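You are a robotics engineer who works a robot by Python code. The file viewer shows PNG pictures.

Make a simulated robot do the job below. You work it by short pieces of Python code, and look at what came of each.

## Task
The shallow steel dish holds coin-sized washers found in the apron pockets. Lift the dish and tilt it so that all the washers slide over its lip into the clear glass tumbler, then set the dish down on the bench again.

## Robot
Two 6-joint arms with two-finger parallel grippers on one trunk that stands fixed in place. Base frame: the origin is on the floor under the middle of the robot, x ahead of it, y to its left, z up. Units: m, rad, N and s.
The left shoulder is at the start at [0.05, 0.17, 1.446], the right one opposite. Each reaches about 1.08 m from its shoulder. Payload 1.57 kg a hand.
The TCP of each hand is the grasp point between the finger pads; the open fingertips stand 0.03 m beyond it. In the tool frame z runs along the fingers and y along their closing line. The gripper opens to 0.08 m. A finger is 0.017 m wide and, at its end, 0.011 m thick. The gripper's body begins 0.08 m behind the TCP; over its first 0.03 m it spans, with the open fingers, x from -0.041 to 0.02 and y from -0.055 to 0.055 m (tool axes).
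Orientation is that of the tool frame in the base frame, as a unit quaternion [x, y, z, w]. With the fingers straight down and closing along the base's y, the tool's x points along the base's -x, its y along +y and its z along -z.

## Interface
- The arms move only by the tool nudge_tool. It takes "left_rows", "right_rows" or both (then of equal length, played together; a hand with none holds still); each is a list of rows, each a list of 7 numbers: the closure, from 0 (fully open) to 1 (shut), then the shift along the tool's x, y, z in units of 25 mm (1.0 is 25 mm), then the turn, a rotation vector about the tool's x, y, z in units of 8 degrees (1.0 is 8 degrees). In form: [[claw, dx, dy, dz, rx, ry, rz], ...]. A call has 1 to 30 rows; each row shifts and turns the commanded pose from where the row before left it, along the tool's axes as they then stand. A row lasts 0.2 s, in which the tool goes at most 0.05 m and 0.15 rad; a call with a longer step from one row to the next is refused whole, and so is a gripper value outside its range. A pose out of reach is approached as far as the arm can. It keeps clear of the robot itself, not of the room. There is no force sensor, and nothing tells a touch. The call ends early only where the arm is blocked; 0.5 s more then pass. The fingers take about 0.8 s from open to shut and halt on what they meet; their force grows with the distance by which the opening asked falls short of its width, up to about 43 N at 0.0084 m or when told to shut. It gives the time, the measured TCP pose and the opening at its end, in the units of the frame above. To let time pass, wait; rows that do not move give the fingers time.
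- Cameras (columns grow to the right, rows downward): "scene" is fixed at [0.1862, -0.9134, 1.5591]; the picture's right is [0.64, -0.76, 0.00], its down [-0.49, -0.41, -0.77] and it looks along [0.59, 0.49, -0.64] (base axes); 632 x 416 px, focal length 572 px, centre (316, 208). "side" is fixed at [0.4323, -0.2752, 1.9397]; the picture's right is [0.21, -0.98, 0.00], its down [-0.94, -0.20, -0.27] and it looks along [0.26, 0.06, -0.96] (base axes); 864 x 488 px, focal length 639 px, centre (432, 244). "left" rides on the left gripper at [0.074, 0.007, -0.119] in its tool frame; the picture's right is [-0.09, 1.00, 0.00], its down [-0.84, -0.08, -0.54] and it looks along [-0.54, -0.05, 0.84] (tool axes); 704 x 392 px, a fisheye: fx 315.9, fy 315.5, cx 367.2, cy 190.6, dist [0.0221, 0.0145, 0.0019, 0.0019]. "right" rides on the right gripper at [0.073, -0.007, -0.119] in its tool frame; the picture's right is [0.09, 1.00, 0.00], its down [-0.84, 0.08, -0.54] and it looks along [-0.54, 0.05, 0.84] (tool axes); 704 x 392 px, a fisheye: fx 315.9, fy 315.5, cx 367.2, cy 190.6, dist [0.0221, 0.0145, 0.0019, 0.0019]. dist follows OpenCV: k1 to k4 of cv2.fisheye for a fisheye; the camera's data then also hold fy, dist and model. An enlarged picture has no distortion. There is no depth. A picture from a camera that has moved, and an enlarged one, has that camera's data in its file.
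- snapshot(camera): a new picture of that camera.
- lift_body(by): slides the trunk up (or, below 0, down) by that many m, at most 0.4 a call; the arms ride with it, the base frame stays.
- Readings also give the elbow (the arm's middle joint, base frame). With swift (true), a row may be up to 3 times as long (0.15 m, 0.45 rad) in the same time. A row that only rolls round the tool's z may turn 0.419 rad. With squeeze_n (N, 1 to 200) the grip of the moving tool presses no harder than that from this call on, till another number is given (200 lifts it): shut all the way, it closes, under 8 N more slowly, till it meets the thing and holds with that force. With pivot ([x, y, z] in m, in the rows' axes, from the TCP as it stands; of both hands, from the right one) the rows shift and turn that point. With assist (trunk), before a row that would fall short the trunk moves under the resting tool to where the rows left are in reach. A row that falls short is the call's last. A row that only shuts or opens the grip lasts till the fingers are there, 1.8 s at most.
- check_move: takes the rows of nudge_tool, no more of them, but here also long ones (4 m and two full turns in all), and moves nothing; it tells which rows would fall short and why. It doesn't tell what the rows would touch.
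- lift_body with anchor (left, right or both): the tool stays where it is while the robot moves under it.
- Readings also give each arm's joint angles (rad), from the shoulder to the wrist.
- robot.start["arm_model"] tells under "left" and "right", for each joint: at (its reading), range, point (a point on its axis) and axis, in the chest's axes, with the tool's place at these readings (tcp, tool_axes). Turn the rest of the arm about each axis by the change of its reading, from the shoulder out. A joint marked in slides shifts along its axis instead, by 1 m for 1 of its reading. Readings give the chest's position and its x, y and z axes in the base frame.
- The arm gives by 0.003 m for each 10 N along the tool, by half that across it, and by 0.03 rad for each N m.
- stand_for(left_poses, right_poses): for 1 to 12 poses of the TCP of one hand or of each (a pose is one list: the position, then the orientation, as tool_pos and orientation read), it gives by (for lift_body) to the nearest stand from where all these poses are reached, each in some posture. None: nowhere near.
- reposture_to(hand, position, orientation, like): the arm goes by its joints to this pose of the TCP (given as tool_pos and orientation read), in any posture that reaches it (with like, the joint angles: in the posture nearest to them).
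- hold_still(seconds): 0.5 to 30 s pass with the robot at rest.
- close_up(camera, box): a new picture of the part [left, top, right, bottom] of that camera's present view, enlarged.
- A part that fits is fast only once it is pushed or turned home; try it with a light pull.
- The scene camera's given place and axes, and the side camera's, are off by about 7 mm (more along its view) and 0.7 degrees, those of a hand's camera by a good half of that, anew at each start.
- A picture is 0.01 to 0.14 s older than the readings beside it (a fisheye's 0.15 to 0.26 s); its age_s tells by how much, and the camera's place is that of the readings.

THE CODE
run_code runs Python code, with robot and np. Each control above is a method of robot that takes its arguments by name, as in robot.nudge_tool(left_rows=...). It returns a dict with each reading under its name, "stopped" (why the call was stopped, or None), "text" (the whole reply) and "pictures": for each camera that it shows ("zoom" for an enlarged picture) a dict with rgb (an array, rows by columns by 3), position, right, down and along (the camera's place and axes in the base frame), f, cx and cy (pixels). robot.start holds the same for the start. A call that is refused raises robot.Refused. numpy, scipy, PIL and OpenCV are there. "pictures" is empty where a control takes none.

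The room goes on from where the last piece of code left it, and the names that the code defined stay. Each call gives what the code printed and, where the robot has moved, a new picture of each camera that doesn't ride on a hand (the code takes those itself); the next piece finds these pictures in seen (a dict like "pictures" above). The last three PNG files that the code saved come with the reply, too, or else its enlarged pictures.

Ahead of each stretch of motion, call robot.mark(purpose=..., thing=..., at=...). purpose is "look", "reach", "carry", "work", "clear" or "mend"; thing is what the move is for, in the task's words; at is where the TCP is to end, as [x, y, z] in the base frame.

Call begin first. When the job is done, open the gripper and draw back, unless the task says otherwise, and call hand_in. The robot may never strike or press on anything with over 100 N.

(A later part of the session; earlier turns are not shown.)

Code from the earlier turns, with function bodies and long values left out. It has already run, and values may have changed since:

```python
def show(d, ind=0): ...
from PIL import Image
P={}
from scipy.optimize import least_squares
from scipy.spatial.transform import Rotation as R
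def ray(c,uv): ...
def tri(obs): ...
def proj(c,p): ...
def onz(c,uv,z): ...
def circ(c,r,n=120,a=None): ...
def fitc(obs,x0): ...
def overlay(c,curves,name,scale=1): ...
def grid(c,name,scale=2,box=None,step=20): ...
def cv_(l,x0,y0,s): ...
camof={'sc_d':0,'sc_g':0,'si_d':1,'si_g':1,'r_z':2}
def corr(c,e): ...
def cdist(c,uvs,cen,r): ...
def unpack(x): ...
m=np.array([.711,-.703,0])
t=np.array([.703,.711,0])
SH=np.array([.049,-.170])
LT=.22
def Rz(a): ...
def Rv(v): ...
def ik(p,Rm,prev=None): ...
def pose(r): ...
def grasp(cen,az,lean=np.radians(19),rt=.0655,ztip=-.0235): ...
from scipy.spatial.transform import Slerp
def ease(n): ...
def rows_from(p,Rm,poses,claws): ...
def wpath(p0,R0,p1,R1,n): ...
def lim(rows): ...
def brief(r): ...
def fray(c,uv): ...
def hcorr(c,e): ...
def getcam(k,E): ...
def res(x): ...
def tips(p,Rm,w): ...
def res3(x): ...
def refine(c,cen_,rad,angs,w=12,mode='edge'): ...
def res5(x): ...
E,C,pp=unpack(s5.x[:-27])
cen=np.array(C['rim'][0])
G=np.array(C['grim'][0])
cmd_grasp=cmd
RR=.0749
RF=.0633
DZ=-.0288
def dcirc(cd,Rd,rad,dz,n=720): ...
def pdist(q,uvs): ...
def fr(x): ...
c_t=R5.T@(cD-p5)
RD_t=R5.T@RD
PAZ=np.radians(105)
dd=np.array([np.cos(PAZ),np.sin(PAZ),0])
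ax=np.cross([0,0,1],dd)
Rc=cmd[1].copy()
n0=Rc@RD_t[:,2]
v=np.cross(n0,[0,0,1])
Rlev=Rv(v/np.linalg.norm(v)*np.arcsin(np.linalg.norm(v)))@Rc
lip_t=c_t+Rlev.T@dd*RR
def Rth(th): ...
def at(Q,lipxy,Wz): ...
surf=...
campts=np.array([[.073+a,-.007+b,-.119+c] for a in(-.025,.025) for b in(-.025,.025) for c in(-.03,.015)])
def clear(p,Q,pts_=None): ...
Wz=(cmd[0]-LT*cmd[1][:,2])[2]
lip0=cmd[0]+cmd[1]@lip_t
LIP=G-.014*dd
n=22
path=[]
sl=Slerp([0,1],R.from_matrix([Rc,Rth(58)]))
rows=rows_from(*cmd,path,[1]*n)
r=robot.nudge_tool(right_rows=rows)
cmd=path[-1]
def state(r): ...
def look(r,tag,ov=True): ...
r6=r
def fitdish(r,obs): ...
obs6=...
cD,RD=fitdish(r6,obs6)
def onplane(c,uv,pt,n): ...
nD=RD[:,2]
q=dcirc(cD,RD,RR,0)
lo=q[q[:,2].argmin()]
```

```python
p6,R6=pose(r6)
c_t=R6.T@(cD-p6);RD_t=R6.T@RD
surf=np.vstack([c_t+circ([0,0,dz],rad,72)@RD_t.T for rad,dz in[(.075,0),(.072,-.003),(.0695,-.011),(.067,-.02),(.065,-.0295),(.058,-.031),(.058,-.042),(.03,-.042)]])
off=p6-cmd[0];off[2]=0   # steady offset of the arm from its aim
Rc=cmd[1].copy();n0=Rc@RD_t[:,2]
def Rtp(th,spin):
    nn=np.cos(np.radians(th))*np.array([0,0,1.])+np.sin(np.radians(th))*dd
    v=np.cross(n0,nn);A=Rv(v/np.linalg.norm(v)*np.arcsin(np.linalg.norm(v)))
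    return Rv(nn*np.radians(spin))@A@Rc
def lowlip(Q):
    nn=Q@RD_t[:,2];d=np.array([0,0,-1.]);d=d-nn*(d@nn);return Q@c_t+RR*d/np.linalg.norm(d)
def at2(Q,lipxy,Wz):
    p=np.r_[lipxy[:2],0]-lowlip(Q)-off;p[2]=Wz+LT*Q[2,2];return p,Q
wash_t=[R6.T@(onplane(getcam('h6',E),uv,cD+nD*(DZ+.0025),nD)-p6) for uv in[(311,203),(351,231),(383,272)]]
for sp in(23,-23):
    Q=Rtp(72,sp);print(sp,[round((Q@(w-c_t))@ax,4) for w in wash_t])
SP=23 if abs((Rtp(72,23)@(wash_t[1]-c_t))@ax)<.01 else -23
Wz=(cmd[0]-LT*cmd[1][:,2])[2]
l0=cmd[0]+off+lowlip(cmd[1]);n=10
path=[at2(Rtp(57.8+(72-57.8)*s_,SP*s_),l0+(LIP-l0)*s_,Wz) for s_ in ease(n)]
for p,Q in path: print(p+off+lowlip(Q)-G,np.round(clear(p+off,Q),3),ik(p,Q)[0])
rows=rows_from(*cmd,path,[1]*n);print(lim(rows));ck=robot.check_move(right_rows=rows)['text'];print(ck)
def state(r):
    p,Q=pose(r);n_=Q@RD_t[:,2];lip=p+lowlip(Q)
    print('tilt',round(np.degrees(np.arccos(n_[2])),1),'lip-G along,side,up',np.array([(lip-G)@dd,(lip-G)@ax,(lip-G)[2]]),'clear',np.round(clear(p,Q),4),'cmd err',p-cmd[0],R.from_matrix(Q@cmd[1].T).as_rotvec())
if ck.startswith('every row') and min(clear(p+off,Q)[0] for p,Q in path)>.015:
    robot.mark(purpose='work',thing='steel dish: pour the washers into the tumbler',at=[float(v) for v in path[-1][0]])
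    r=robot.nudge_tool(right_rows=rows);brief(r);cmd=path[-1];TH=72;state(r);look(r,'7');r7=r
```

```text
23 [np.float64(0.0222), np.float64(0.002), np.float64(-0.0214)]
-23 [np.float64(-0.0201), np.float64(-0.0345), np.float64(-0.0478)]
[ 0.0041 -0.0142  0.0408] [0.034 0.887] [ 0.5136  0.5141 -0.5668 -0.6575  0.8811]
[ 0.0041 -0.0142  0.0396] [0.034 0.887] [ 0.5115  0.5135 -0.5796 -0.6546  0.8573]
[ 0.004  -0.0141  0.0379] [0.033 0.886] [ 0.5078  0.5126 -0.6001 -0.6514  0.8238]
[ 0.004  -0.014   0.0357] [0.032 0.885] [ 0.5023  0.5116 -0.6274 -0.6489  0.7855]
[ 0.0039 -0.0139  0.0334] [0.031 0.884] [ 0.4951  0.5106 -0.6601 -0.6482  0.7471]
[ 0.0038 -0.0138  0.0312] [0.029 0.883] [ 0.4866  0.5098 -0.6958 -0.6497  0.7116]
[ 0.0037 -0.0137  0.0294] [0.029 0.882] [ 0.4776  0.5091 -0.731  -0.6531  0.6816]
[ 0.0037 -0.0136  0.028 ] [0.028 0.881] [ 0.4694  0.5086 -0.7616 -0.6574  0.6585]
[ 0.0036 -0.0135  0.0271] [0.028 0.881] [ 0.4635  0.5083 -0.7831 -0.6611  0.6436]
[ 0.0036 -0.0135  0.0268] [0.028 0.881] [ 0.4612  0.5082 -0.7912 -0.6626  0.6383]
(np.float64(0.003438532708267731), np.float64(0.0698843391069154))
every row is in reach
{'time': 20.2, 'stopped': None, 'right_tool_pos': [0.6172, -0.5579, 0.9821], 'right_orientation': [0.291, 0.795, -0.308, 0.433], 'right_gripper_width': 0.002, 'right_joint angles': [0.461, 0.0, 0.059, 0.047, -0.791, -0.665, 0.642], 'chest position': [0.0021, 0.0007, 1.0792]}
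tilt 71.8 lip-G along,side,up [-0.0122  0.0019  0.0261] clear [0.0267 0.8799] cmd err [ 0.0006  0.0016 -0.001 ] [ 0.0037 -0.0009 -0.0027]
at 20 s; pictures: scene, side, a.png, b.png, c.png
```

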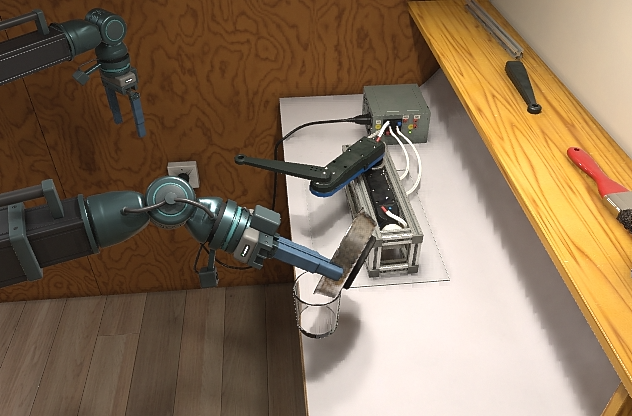

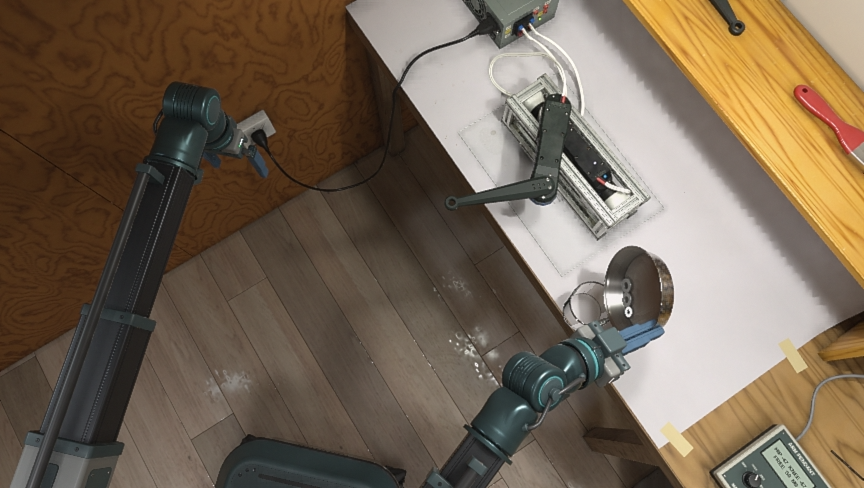

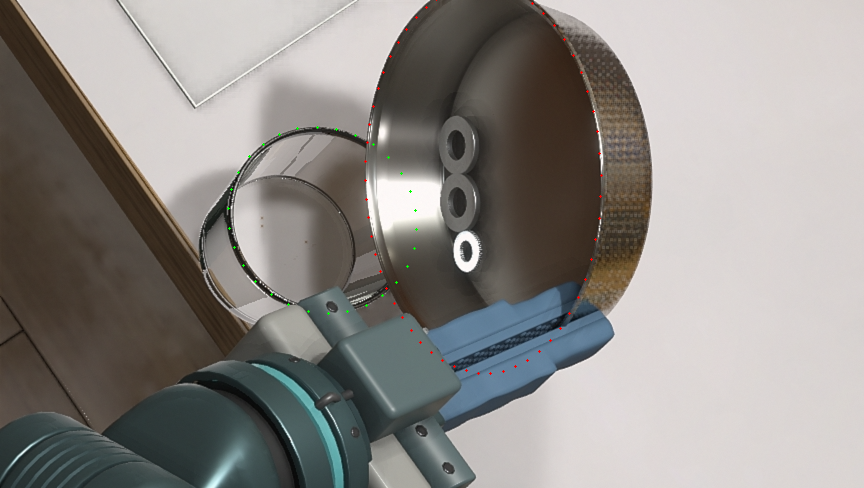

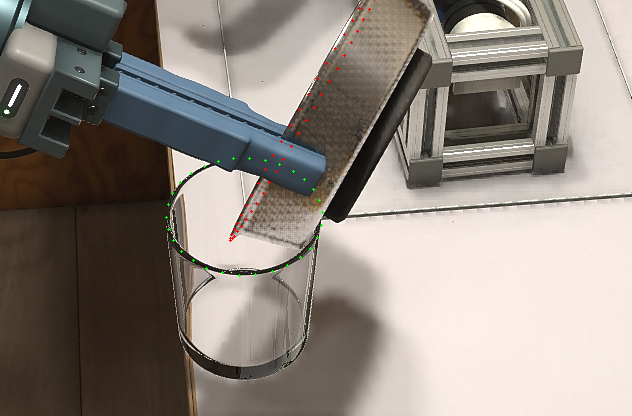

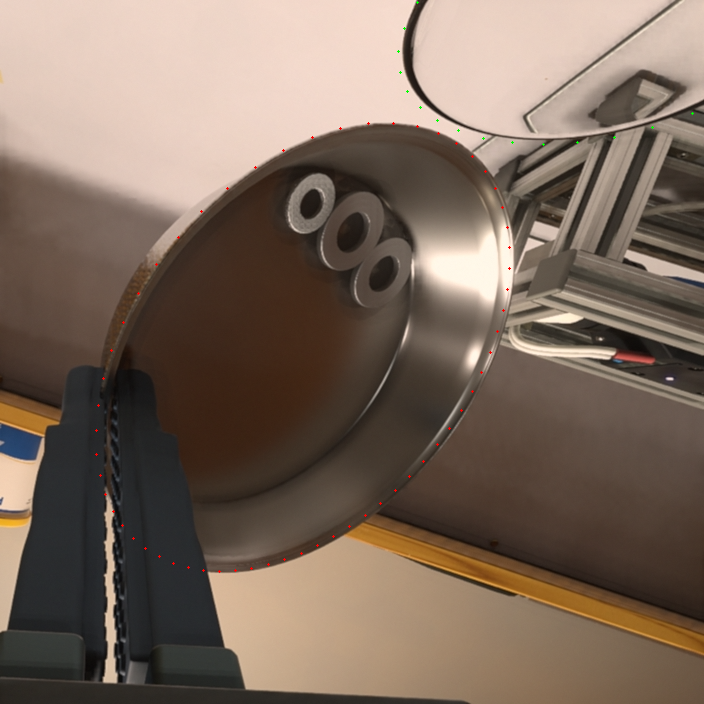

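```python
off=np.array([.0012,.0012,0]);LIP=G-.016*dd
def lower(r,h):
    global cmd
    p,Q=pose(r);by=round(float(G[2]+h-(p+lowlip(Q))[2]),4)
    print('lower',by,'clear after',clear(p+[0,0,by],Q))
    assert clear(p+[0,0,by],Q)[0]>.007
    r=robot.lift_body(by=by);cmd=(cmd[0]+[0,0,by],cmd[1]);state(r);return r
def tilt(th,n,sp=None):
    global cmd,TH,SP
    sp=SP if sp is None else sp
    Wz=(cmd[0]-LT*cmd[1][:,2])[2];l0=cmd[0]+off+lowlip(cmd[1])
    path=[at2(Rtp(TH+(th-TH)*s_,SP+(sp-SP)*s_),l0+(LIP-l0)*s_,Wz) for s_ in ease(n)]
    rows=rows_from(*cmd,path,[1]*n);ck=robot.check_move(right_rows=rows)['text']
    assert ck.startswith('every row'),ck
    assert min(clear(p+off,Q)[0] for p,Q in path)>.006
    r=robot.nudge_tool(right_rows=rows);cmd=path[-1];TH=th;SP=sp;print(r['stopped'],r['time'],r['right_gripper_width']);state(r);return r
robot.mark(purpose='work',thing='steel dish: pour the washers into the tumbler',at=[float(v) for v in at2(Rtp(82,SP),LIP,1.061)[0]])
r=lower(r,.009)
r=tilt(82,7);look(r,'8')
```

```text
lower -0.0171 clear after (np.float64(0.010166102275015184), np.float64(0.8628022904234767))
tilt 71.9 lip-G along,side,up [-0.0127  0.0024  0.0095] clear [0.0109 0.8633] cmd err [ 0.0003  0.001  -0.0005] [ 0.0022 -0.0019 -0.0005]
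None 23.0 0.002
tilt 81.6 lip-G along,side,up [-0.0162 -0.0001  0.0398] clear [0.0444 0.8937] cmd err [ 0.0016  0.0003 -0.0007] [0.006  0.0015 0.0011]
at 23 s; pictures: scene, side, a.png, b.png, c.png
```

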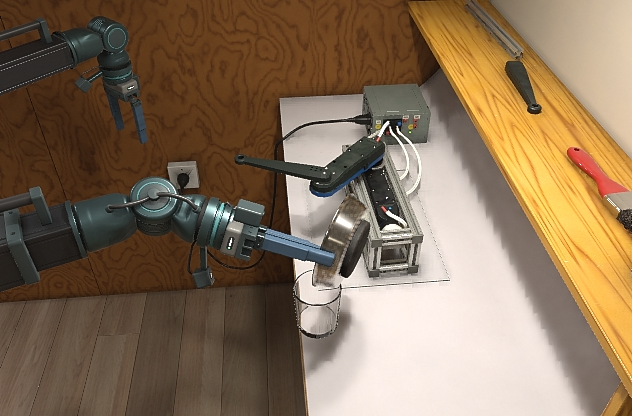

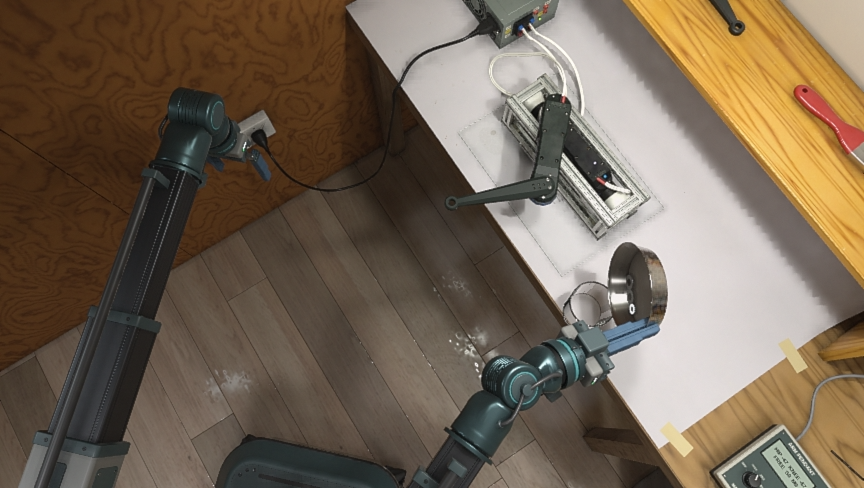

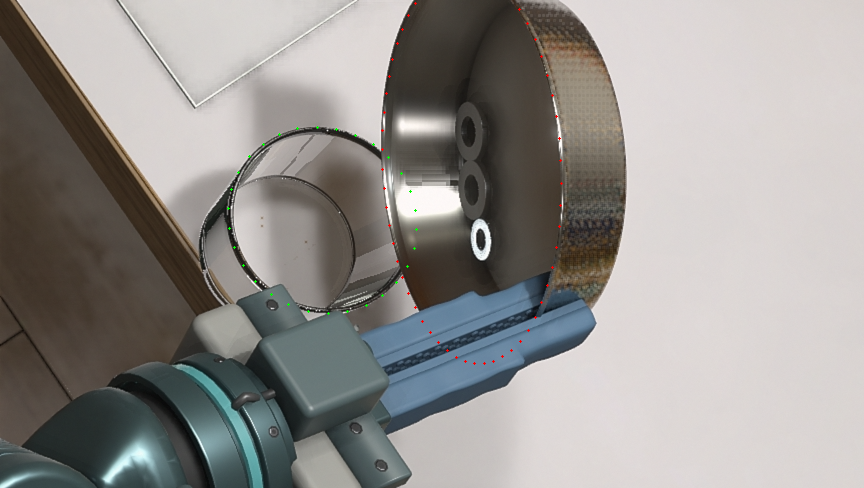

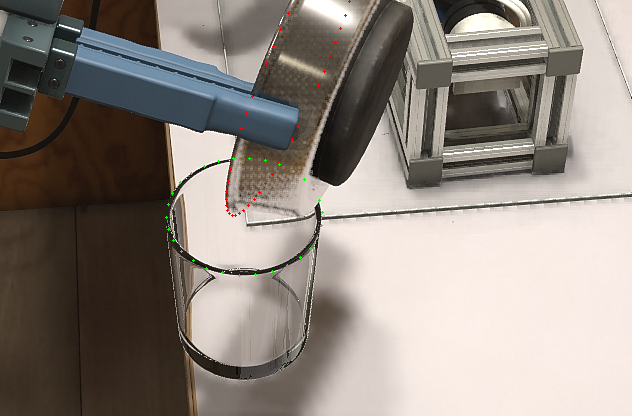

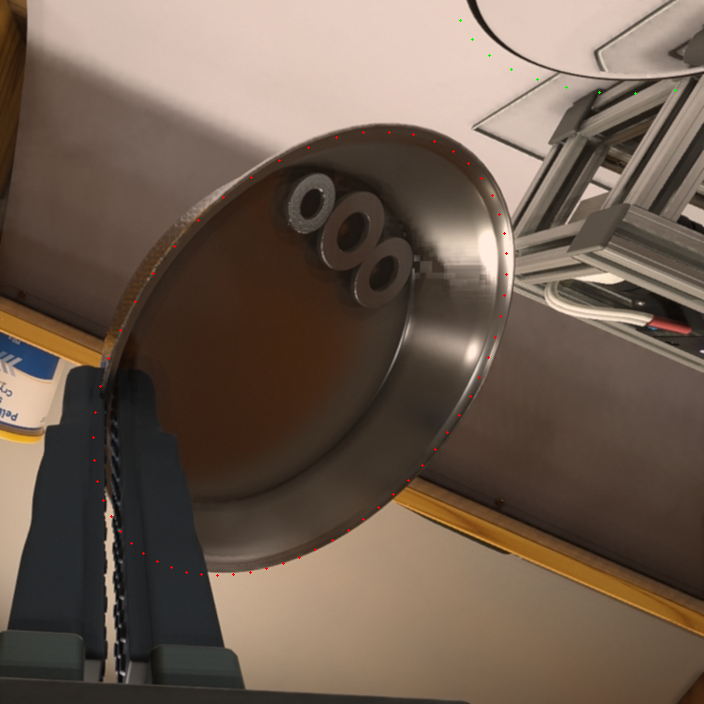

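```python
robot.mark(purpose='work',thing='steel dish: pour the washers into the tumbler',at=[float(v) for v in at2(Rtp(90,SP),LIP,1.026)[0]])
r=lower(r,.005)
r=tilt(90,7);look(r,'9')
```

```text
lower -0.0348 clear after (np.float64(0.010137923886860693), np.float64(0.858870271431159))
tilt 81.7 lip-G along,side,up [-0.0156  0.0009  0.0043] clear [0.0096 0.8582] cmd err [ 0.0004  0.0007 -0.0015] [0.0055 0.     0.0019]
None 25.8 0.002
tilt 89.8 lip-G along,side,up [-0.0154 -0.0006  0.0326] clear [0.0377 0.8864] cmd err [ 0.0018  0.0016 -0.0013] [ 0.0039  0.0022 -0.0002]
at 26 s; pictures: scene, side, a.png, b.png, c.png
```

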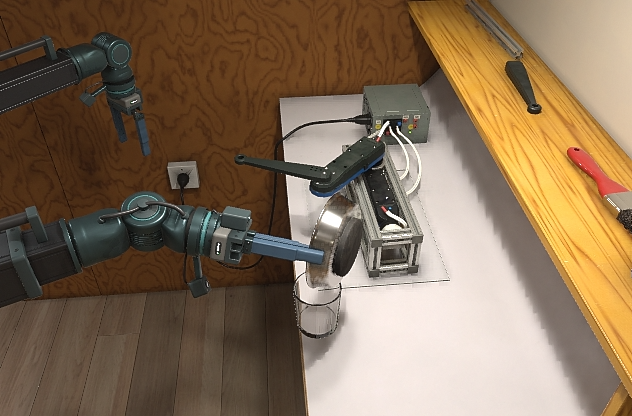

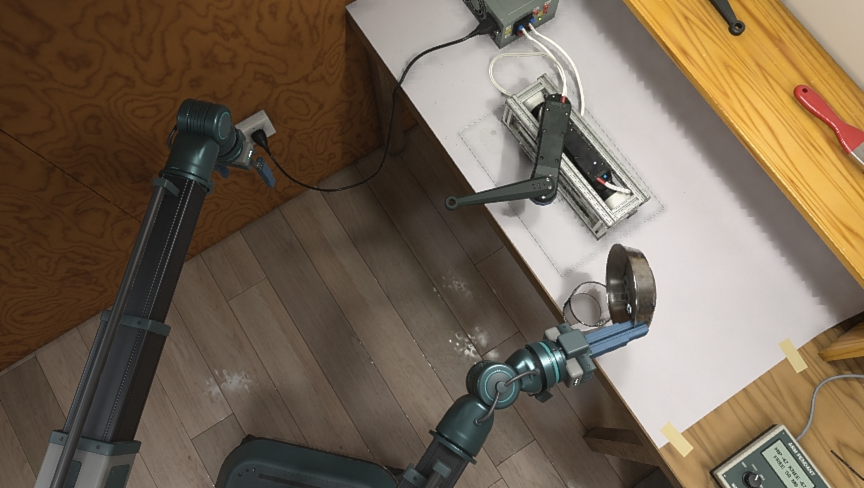

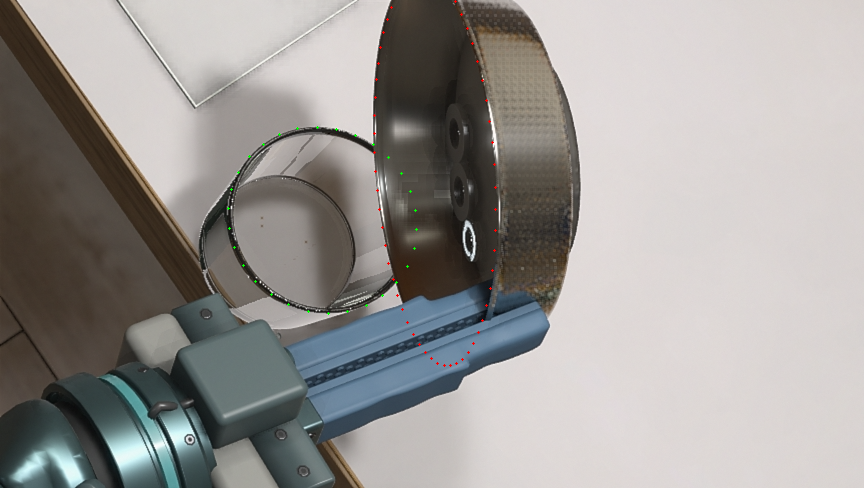

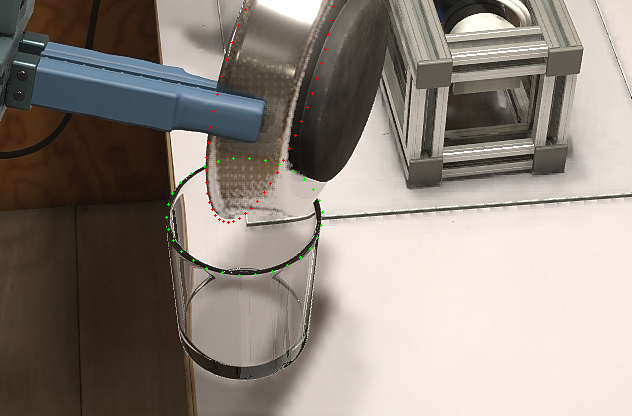

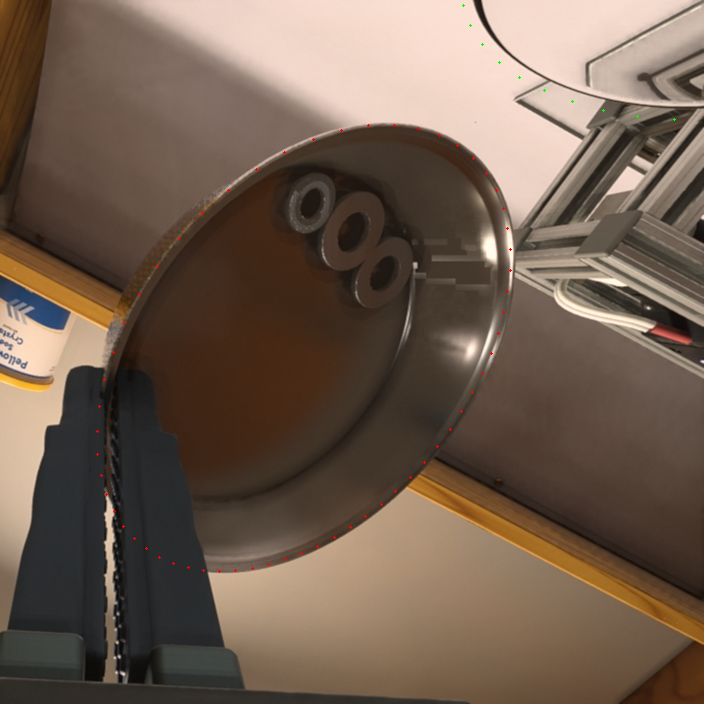

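```python
robot.mark(purpose='work',thing='steel dish: pour the washers into the tumbler',at=[float(v) for v in at2(Rtp(97,SP),LIP,0.996)[0]])
r=lower(r,.003)
r=tilt(97,8);look(r,'10',ov=False)
```

```text
lower -0.0296 clear after (np.float64(0.010596082502788658), np.float64(0.8568488129830498))
tilt 89.9 lip-G along,side,up [-0.0142  0.0013  0.0037] clear [0.0109 0.8575] cmd err [-0.0003  0.0024 -0.0005] [0.0014 0.0035 0.0003]
None 29.0 0.002
tilt 96.9 lip-G along,side,up [-0.015   0.0001  0.0311] clear [0.0365 0.8849] cmd err [ 0.0008  0.002  -0.0006] [ 0.0034 -0.0031 -0.0025]
at 29 s; pictures: scene, side, a.png, b.png, c.png
```

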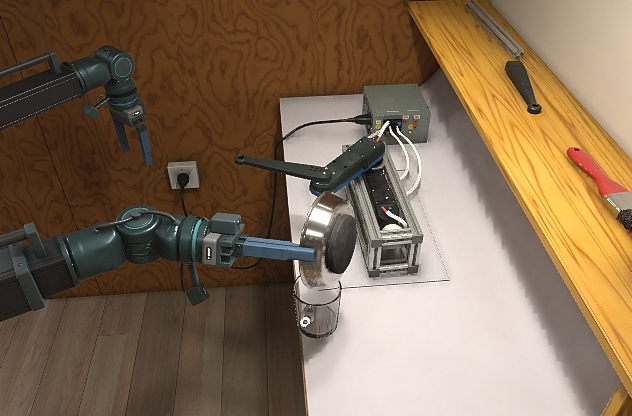

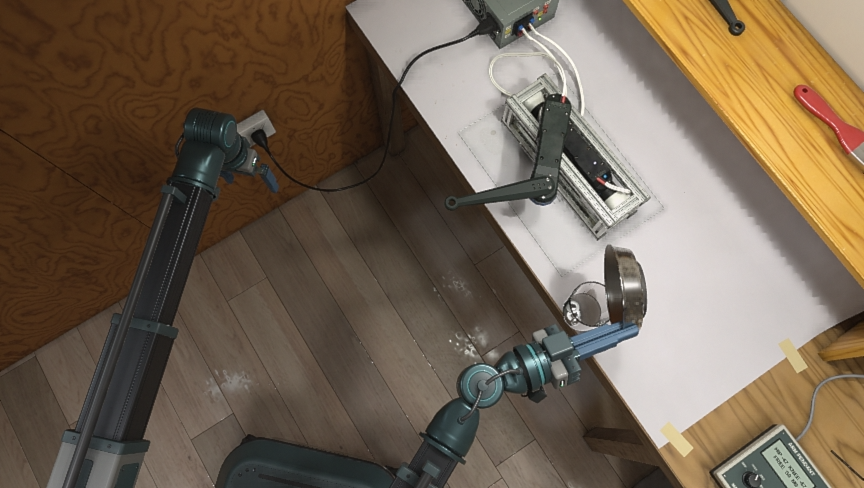

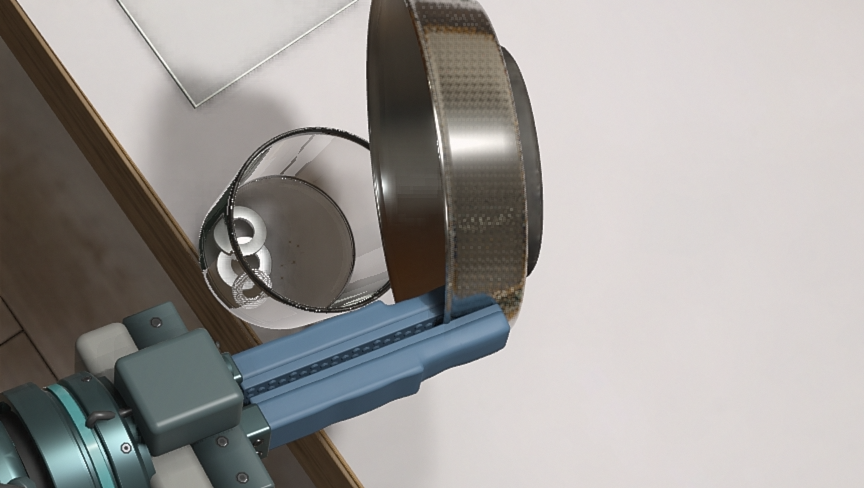

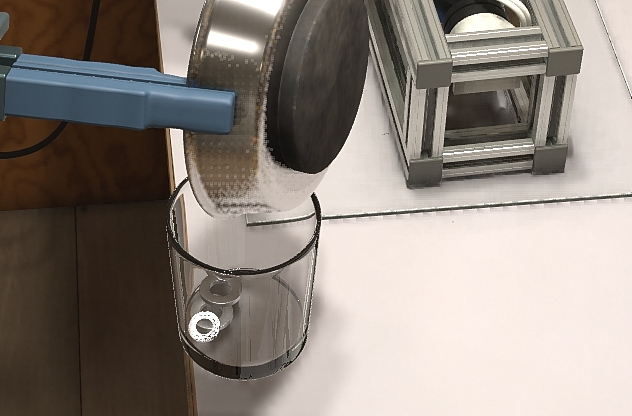

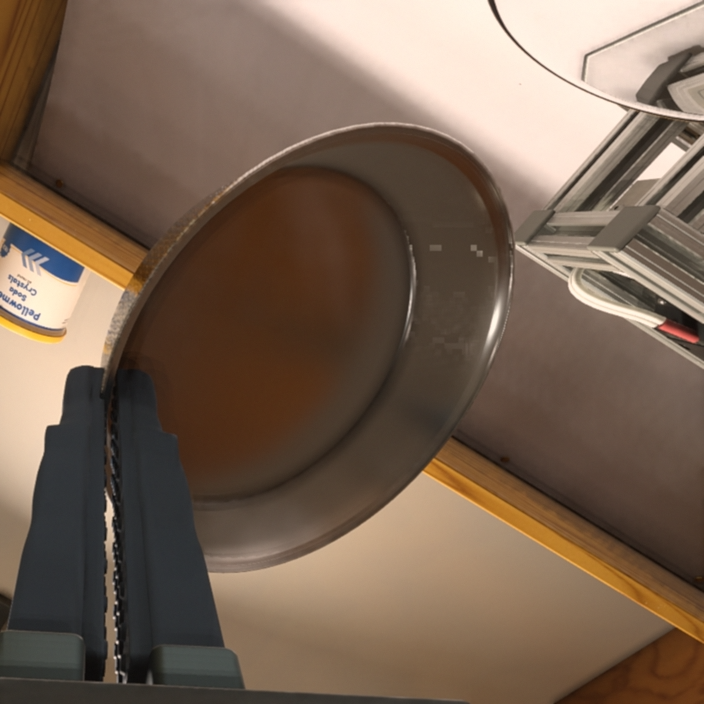

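```python
Wz=(cmd[0]-LT*cmd[1][:,2])[2];by=round(1.078-Wz,4);print('by',by)
start=(cmd[0]+[0,0,by],cmd[1])
n0g=cmd_grasp[1]@RD_t[:,2];v=np.cross(n0g,[0,0,1]);print('level turn',v)
Rend=Rv(v)@cmd_grasp[1]
c0=start[0]+start[1]@c_t;n=20;sl=Slerp([0,1],R.from_matrix([start[1],Rend]));path=[]
for s_ in ease(n):
    Q=sl(s_).as_matrix();u=1-(1-s_)**1.3
    p=c0+(cen-c0)*u-Q@c_t;p[2]=1.078+LT*Q[2,2];path.append((p,Q))
for p,Q in path:
    q=p+surf@Q.T;hi=q[q[:,2]>.97]
    print(p+Q@c_t,np.round(clear(p,Q),3),round(clear(p,Q,campts)[0],3),'t',round((q@t).max(),3),'m(hi)',round((hi@m).max(),3) if len(hi) else None,ik(p,Q)[0])
rows=rows_from(*start,path,[1]*n);print(lim(rows))
assert min(clear(p,Q)[0] for p,Q in path)>.025 and max(((p+surf@Q.T)@t).max() for p,Q in path)<.175
robot.mark(purpose='carry',thing='steel dish',at=[float(x) for x in path[-1][0]+[0,0,-.06]])
r=robot.lift_body(by=by);cmd=start;state(r)
ck=robot.check_move(right_rows=rows)['text'];print(ck);assert ck.startswith('every row')
r=robot.nudge_tool(right_rows=rows);brief(r);cmd=path[-1];state(r);r11=r
P['h11']=robot.close_up(camera='right',box=[310,20,600,310])['pictures']['zoom'];camof['h11']=2
P['si11']=robot.close_up(camera='side',box=[610,190,810,320])['pictures']['zoom'];camof['si11']=1
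p,Q=pose(r)
for k,nm in(('h11','a.png'),('si11','b.png')): overlay(getcam(k,E),[dcirc(p+Q@c_t,Q@RD_t,RR,0,60),dcirc(p+Q@c_t,Q@RD_t,RF,DZ,60)],nm)
```

```text
by 0.0813
level turn [ 0.0221 -0.0053  0.    ]
[ 0.6739 -0.5124  1.0387] [0.112 0.964] 0.167 t 0.174 m(hi) 0.905 [ 0.3562  0.4711 -1.4981 -0.6495  1.1054]
[ 0.6777 -0.5172  1.032 ] [0.105 0.957] 0.162 t 0.173 m(hi) 0.911 [ 0.3626  0.4776 -1.447  -0.6509  1.0818]
[ 0.6836 -0.5246  1.0215] [0.093 0.947] 0.153 t 0.172 m(hi) 0.921 [ 0.3731  0.4879 -1.3662 -0.654   1.044 ]
[ 0.6914 -0.5342  1.0078] [0.079 0.933] 0.141 t 0.17 m(hi) 0.934 [ 0.3878  0.502  -1.2597 -0.6604  0.9936]
[ 0.7006 -0.5457  0.9916] [0.063 0.917] 0.128 t 0.168 m(hi) 0.949 [ 0.4067  0.5194 -1.132  -0.6718  0.9326]
[ 0.7109 -0.5586  0.9736] [0.048 0.901] 0.113 t 0.166 m(hi) 0.966 [ 0.4296  0.54   -0.9884 -0.6905  0.8639]
[ 0.722  -0.5724  0.9546] [0.036 0.883] 0.099 t 0.164 m(hi) 0.984 [ 0.4559  0.5635 -0.8354 -0.7184  0.7919]
[ 0.7335 -0.5867  0.9358] [0.032 0.864] 0.086 t 0.163 m(hi) 0.996 [ 0.485   0.5895 -0.6802 -0.757   0.7217]
[ 0.7451 -0.6012  0.9178] [0.037 0.846] 0.077 t 0.162 m(hi) 1.005 [ 0.5157  0.6176 -0.5295 -0.8066  0.6581]
[ 0.7565 -0.6154  0.9016] [0.047 0.83 ] 0.074 t 0.161 m(hi) None [ 0.5472  0.6471 -0.3883 -0.8663  0.6051]
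[ 0.7674 -0.629   0.8879] [0.059 0.818] 0.075 t 0.161 m(hi) None [ 0.5782  0.6772 -0.2598 -0.9339  0.5647]
[ 0.7775 -0.6416  0.877 ] [0.07 0.81] 0.078 t 0.161 m(hi) None [ 0.6077  0.7071 -0.1453 -1.0066  0.5374]
[ 0.7867 -0.653   0.8691] [0.081 0.805] 0.084 t 0.16 m(hi) None [ 0.6351  0.7358 -0.0447 -1.081   0.522 ]
[ 0.7946 -0.6629  0.8641] [0.091 0.804] 0.094 t 0.16 m(hi) None [ 0.6597  0.7624  0.0427 -1.1537  0.5167]
[ 0.8012 -0.6712  0.8616] [0.1   0.806] 0.106 t 0.16 m(hi) None [ 0.681   0.786   0.1176 -1.2216  0.519 ]
[ 0.8064 -0.6777  0.861 ] [0.107 0.809] 0.116 t 0.16 m(hi) None [ 0.6987  0.8058  0.1803 -1.2819  0.5265]
[ 0.8102 -0.6823  0.8617] [0.113 0.814] 0.126 t 0.159 m(hi) None [ 0.7127  0.8214  0.2308 -1.332   0.5363]
[ 0.8125 -0.6853  0.8629] [0.116 0.818] 0.133 t 0.159 m(hi) None [ 0.7228  0.8324  0.2684 -1.37    0.5459]
[ 0.8137 -0.6867  0.864 ] [0.118 0.821] 0.138 t 0.159 m(hi) None [ 0.729   0.8388  0.2921 -1.394   0.553 ]
[ 0.8139 -0.6869  0.8644] [0.119 0.822] 0.14 t 0.159 m(hi) None [ 0.7311  0.8407  0.3003 -1.4023  0.5557]
(np.float64(0.028244231823467664), np.float64(0.12920429289254678))
tilt 96.8 lip-G along,side,up [-0.0145 -0.0004  0.1127] clear [0.1152 0.9665] cmd err [ 0.0012  0.0023 -0.0003] [ 0.0042 -0.003   0.0012]
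every row is in reach
{'time': 34.9, 'stopped': None, 'right_tool_pos': [0.7455, -0.7069, 0.8706], 'right_orientation': [0.603, 0.779, 0.142, 0.098], 'right_gripper_width': 0.002, 'right_joint angles': [0.733, 0.0, 0.223, 0.213, 0.305, -1.396, 0.557], 'chest position': [0.0019, -0.0018, 1.0788]}
tilt 0.2 lip-G along,side,up [-0.1869 -0.0202  0.0103] clear [0.1184 0.8222] cmd err [ 0.0003  0.0013 -0.0002] [-0.0004 -0.004  -0.0054]
at 35 s; pictures: scene, side, a.png, b.png
```

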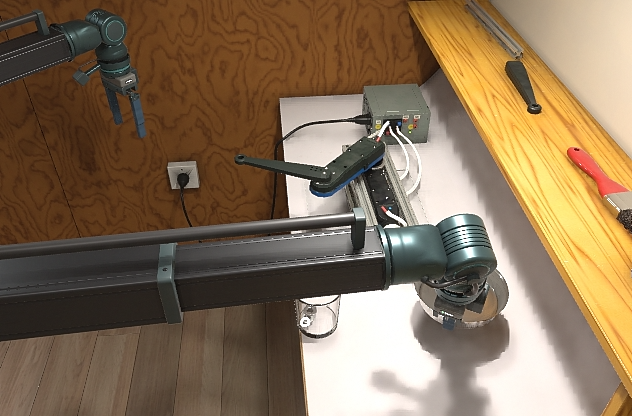

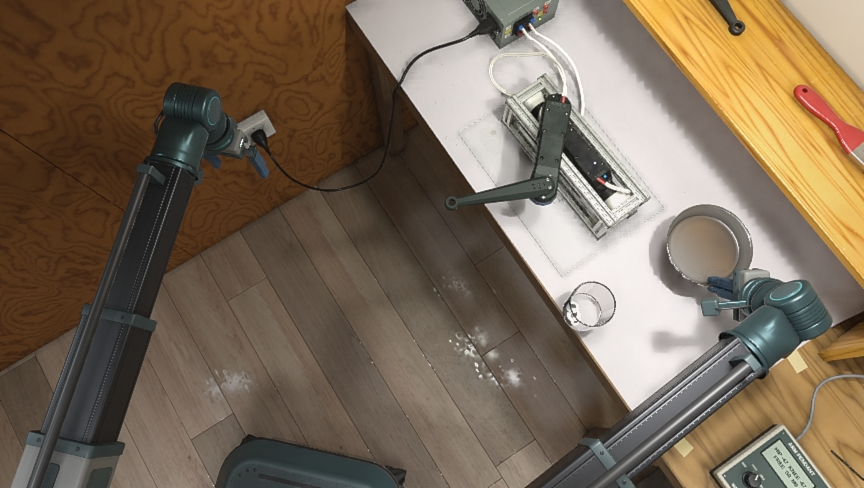

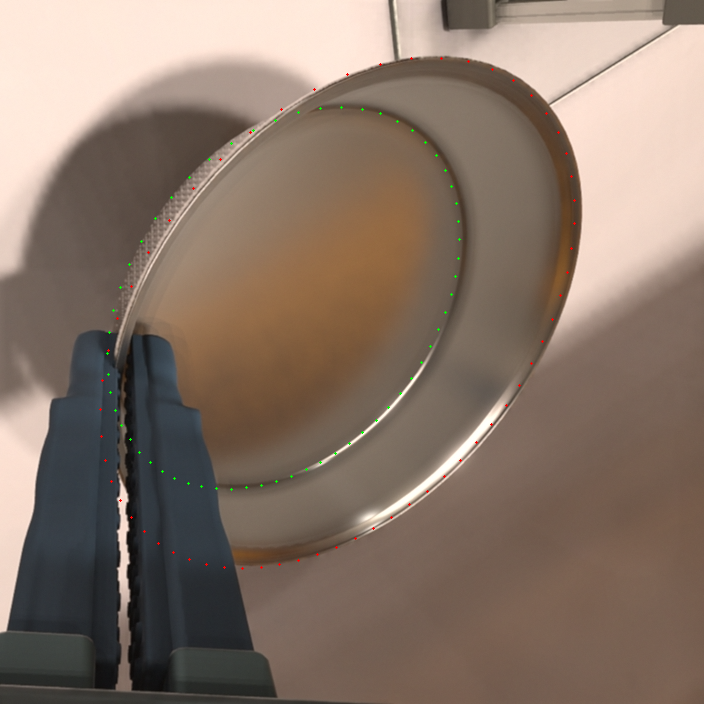

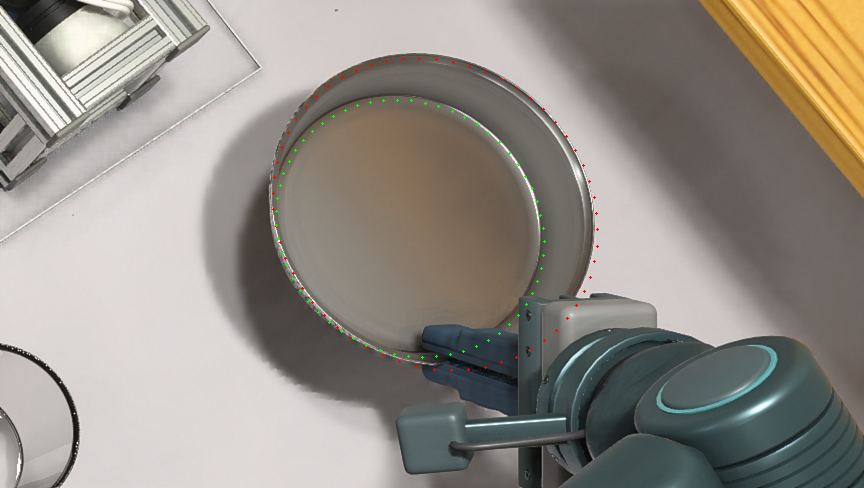

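```python
robot.mark(purpose='carry',thing='steel dish',at=[0.7455,-0.7075,0.8103])
r=robot.lift_body(by=-0.0605);brief(r);cmd=(cmd[0]+[0,0,-.0605],cmd[1]);state(r)
P['h12']=robot.close_up(camera='right',box=[310,20,600,310])['pictures']['zoom']
Image.fromarray(P['h12']['rgb']).save('a.png')
P['si12']=robot.close_up(camera='side',box=[630,205,770,310])['pictures']['zoom'];camof['si12']=1
overlay(getcam('si12',E),[circ(*C['rim']),circ(*C['floor'])],'b.png')
P['sc12']=robot.close_up(camera='scene',box=[400,265,515,365])['pictures']['zoom'];camof['sc12']=0
overlay(getcam('sc12',E),[circ(*C['rim']),circ(*C['foot'])],'c.png');
```

```text
{'time': 36.1, 'stopped': None, 'right_tool_pos': [0.7464, -0.7082, 0.81], 'right_orientation': [0.603, 0.779, 0.142, 0.098], 'right_gripper_width': 0.002, 'right_joint angles': [0.731, 0.0, 0.223, 0.213, 0.304, -1.396, 0.557], 'chest position': [0.0019, -0.0015, 1.0187]}
tilt 0.2 lip-G along,side,up [-0.1884 -0.0207 -0.0503] clear [0.1196 0.7616] cmd err [ 0.0012 -0.     -0.0003] [-0.0004 -0.004  -0.0054]
at 36 s; pictures: scene, side, a.png, b.png, c.png
```

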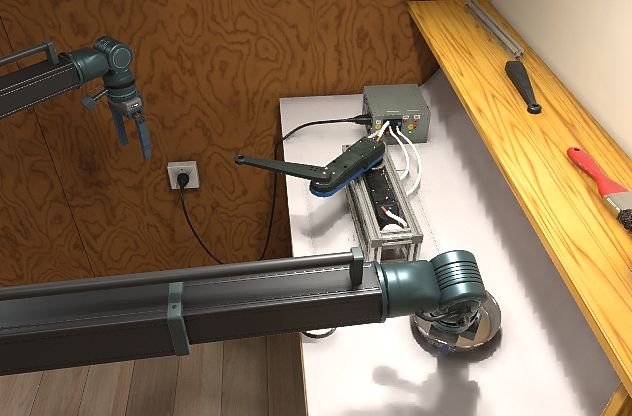

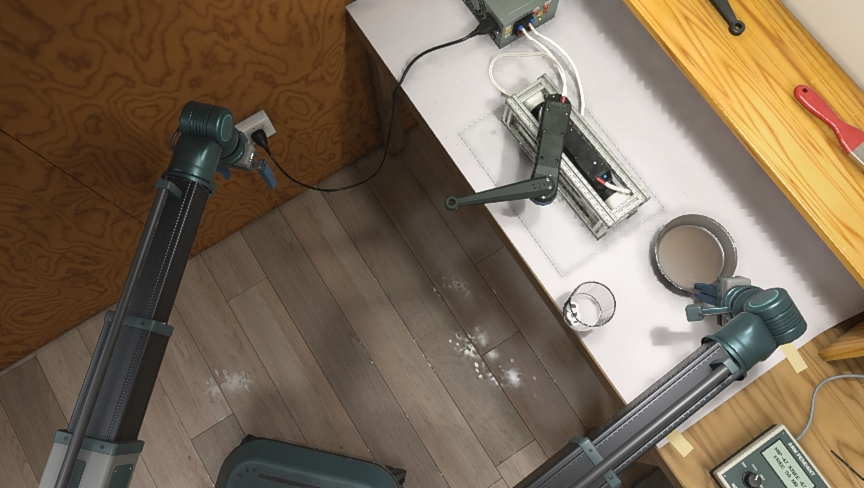

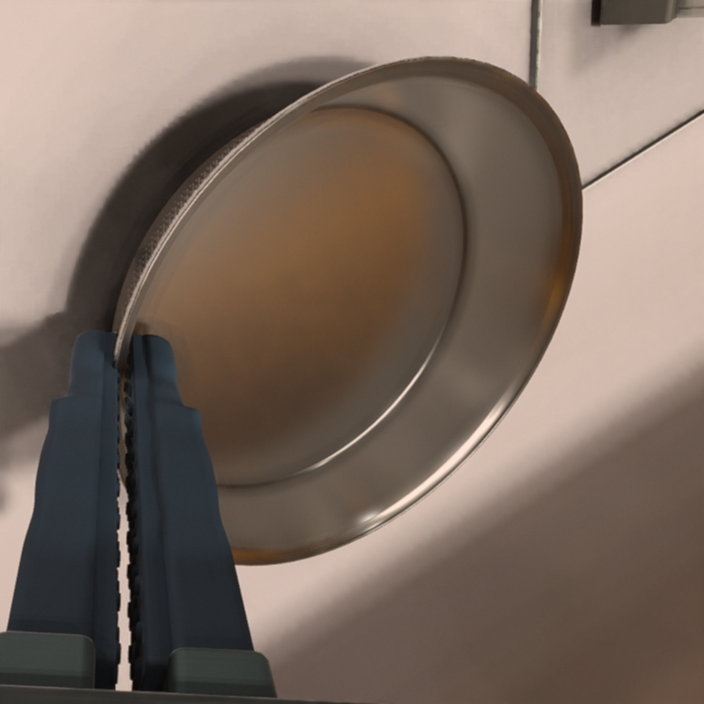

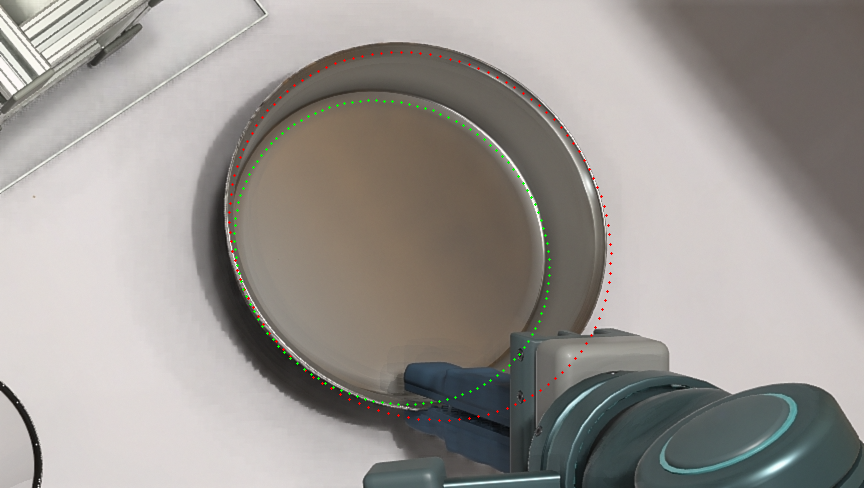

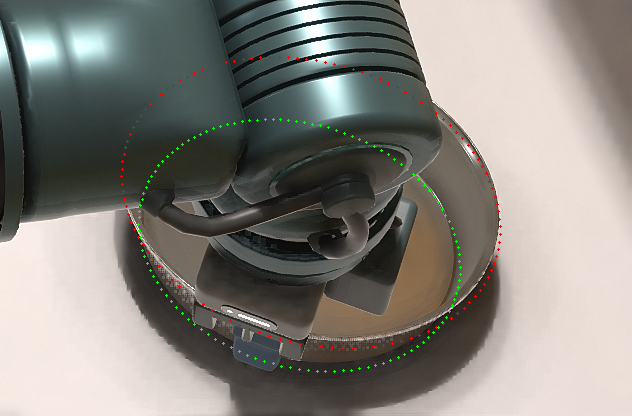

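```python
UP=.14
top=(cmd[0]+[0,0,UP],cmd[1])
W=top[0]-LT*top[1][:,2];u=np.r_[SH-W[:2],0];u/=np.linalg.norm(u)
pend=top[0]+.17*u
robot.mark(purpose='clear',thing='steel dish',at=[float(x) for x in pend])
r=robot.nudge_tool(right_rows=[[.45,0,0,0,0,0,0]]);brief(r)
assert r['right_gripper_width']>.038
r=robot.lift_body(by=UP);brief(r)
path=wpath(*top,pend,top[1],8);rows=rows_from(*top,path,.45*(1-ease(8)))
ck=robot.check_move(right_rows=rows)['text'];print(ck,lim(rows));assert ck.startswith('every row')
r=robot.nudge_tool(right_rows=rows);brief(r);cmd=path[-1]
for cam,box,nm,k in(('side',[530,265,650,345],'a.png','si_g'),('side',[630,205,770,310],'b.png','si_d'),('scene',[265,260,375,345],'c.png','sc_g')):
    z=robot.close_up(camera=cam,box=box)['pictures']['zoom'];overlay(corr(z,E[camof[k]]),[circ(*C['rim'],n=40),circ(*C['grim'],n=24)],nm)
```

```text
{'time': 37.1, 'stopped': None, 'right_tool_pos': [0.7465, -0.7078, 0.8101], 'right_orientation': [0.6, 0.782, 0.141, 0.096], 'right_gripper_width': 0.0437, 'right_joint angles': [0.731, 0.0, 0.225, 0.215, 0.302, -1.401, 0.552], 'chest position': [0.0017, -0.0013, 1.0187]}
{'time': 39.2, 'stopped': None, 'right_tool_pos': [0.7467, -0.7078, 0.9499], 'right_orientation': [0.6, 0.782, 0.141, 0.096], 'right_gripper_width': 0.0437, 'right_joint angles': [0.731, 0.0, 0.225, 0.215, 0.302, -1.401, 0.552], 'chest position': [0.0024, -0.0021, 1.1591]}
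every row is in reach (np.float64(0.03121093750000005), np.float64(0.0))
{'time': 41.3, 'stopped': None, 'right_tool_pos': [0.6204, -0.5934, 0.9516], 'right_orientation': [0.6, 0.781, 0.143, 0.098], 'right_gripper_width': 0.078, 'right_joint angles': [0.731, 0.0, 0.14, 0.129, 0.305, -1.4, 0.552], 'chest position': [0.0021, -0.0019, 1.1591]}
at 41 s; pictures: scene, side, a.png, b.png, c.png
```

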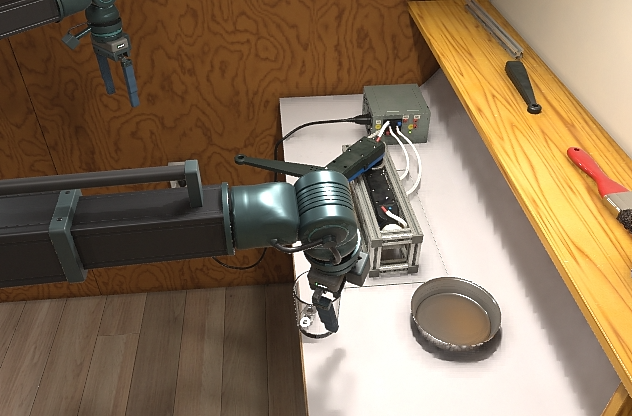

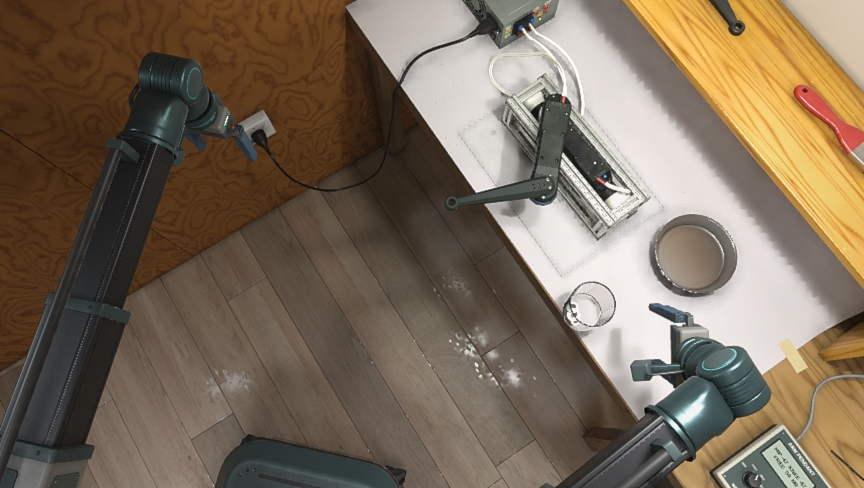

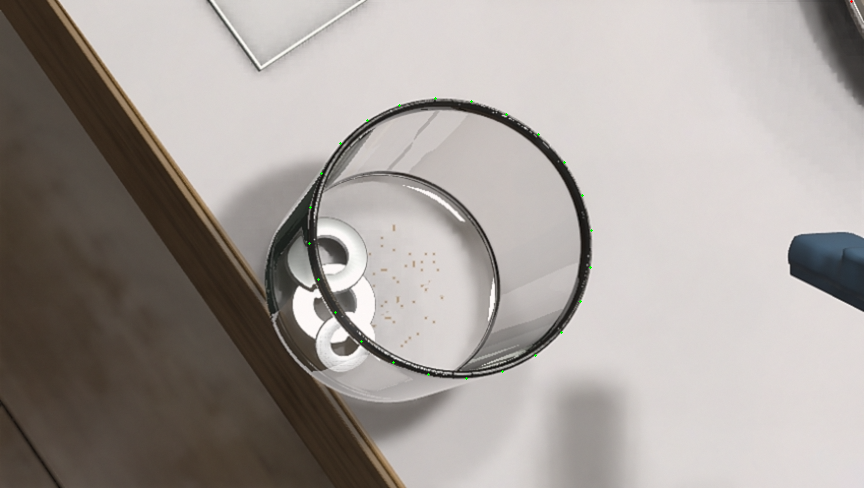

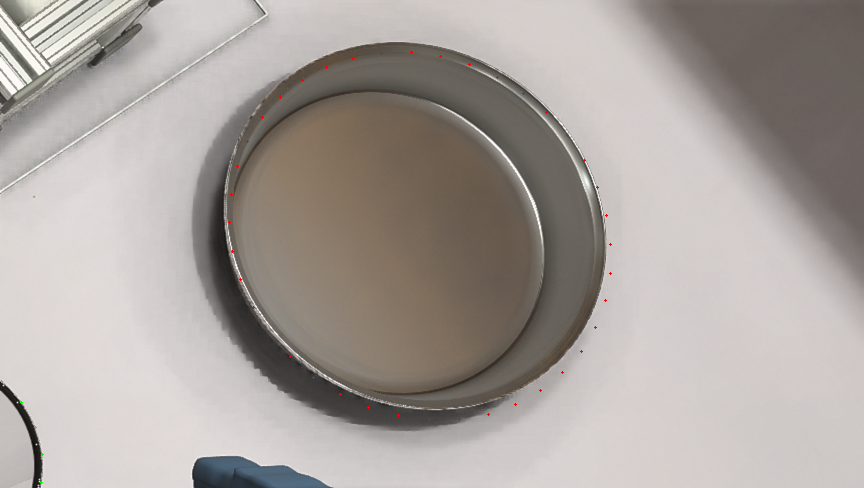

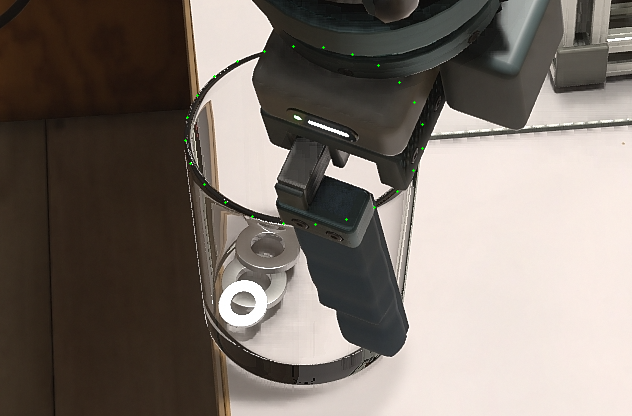

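Request:
hand_in()

```text
Handed in.
```

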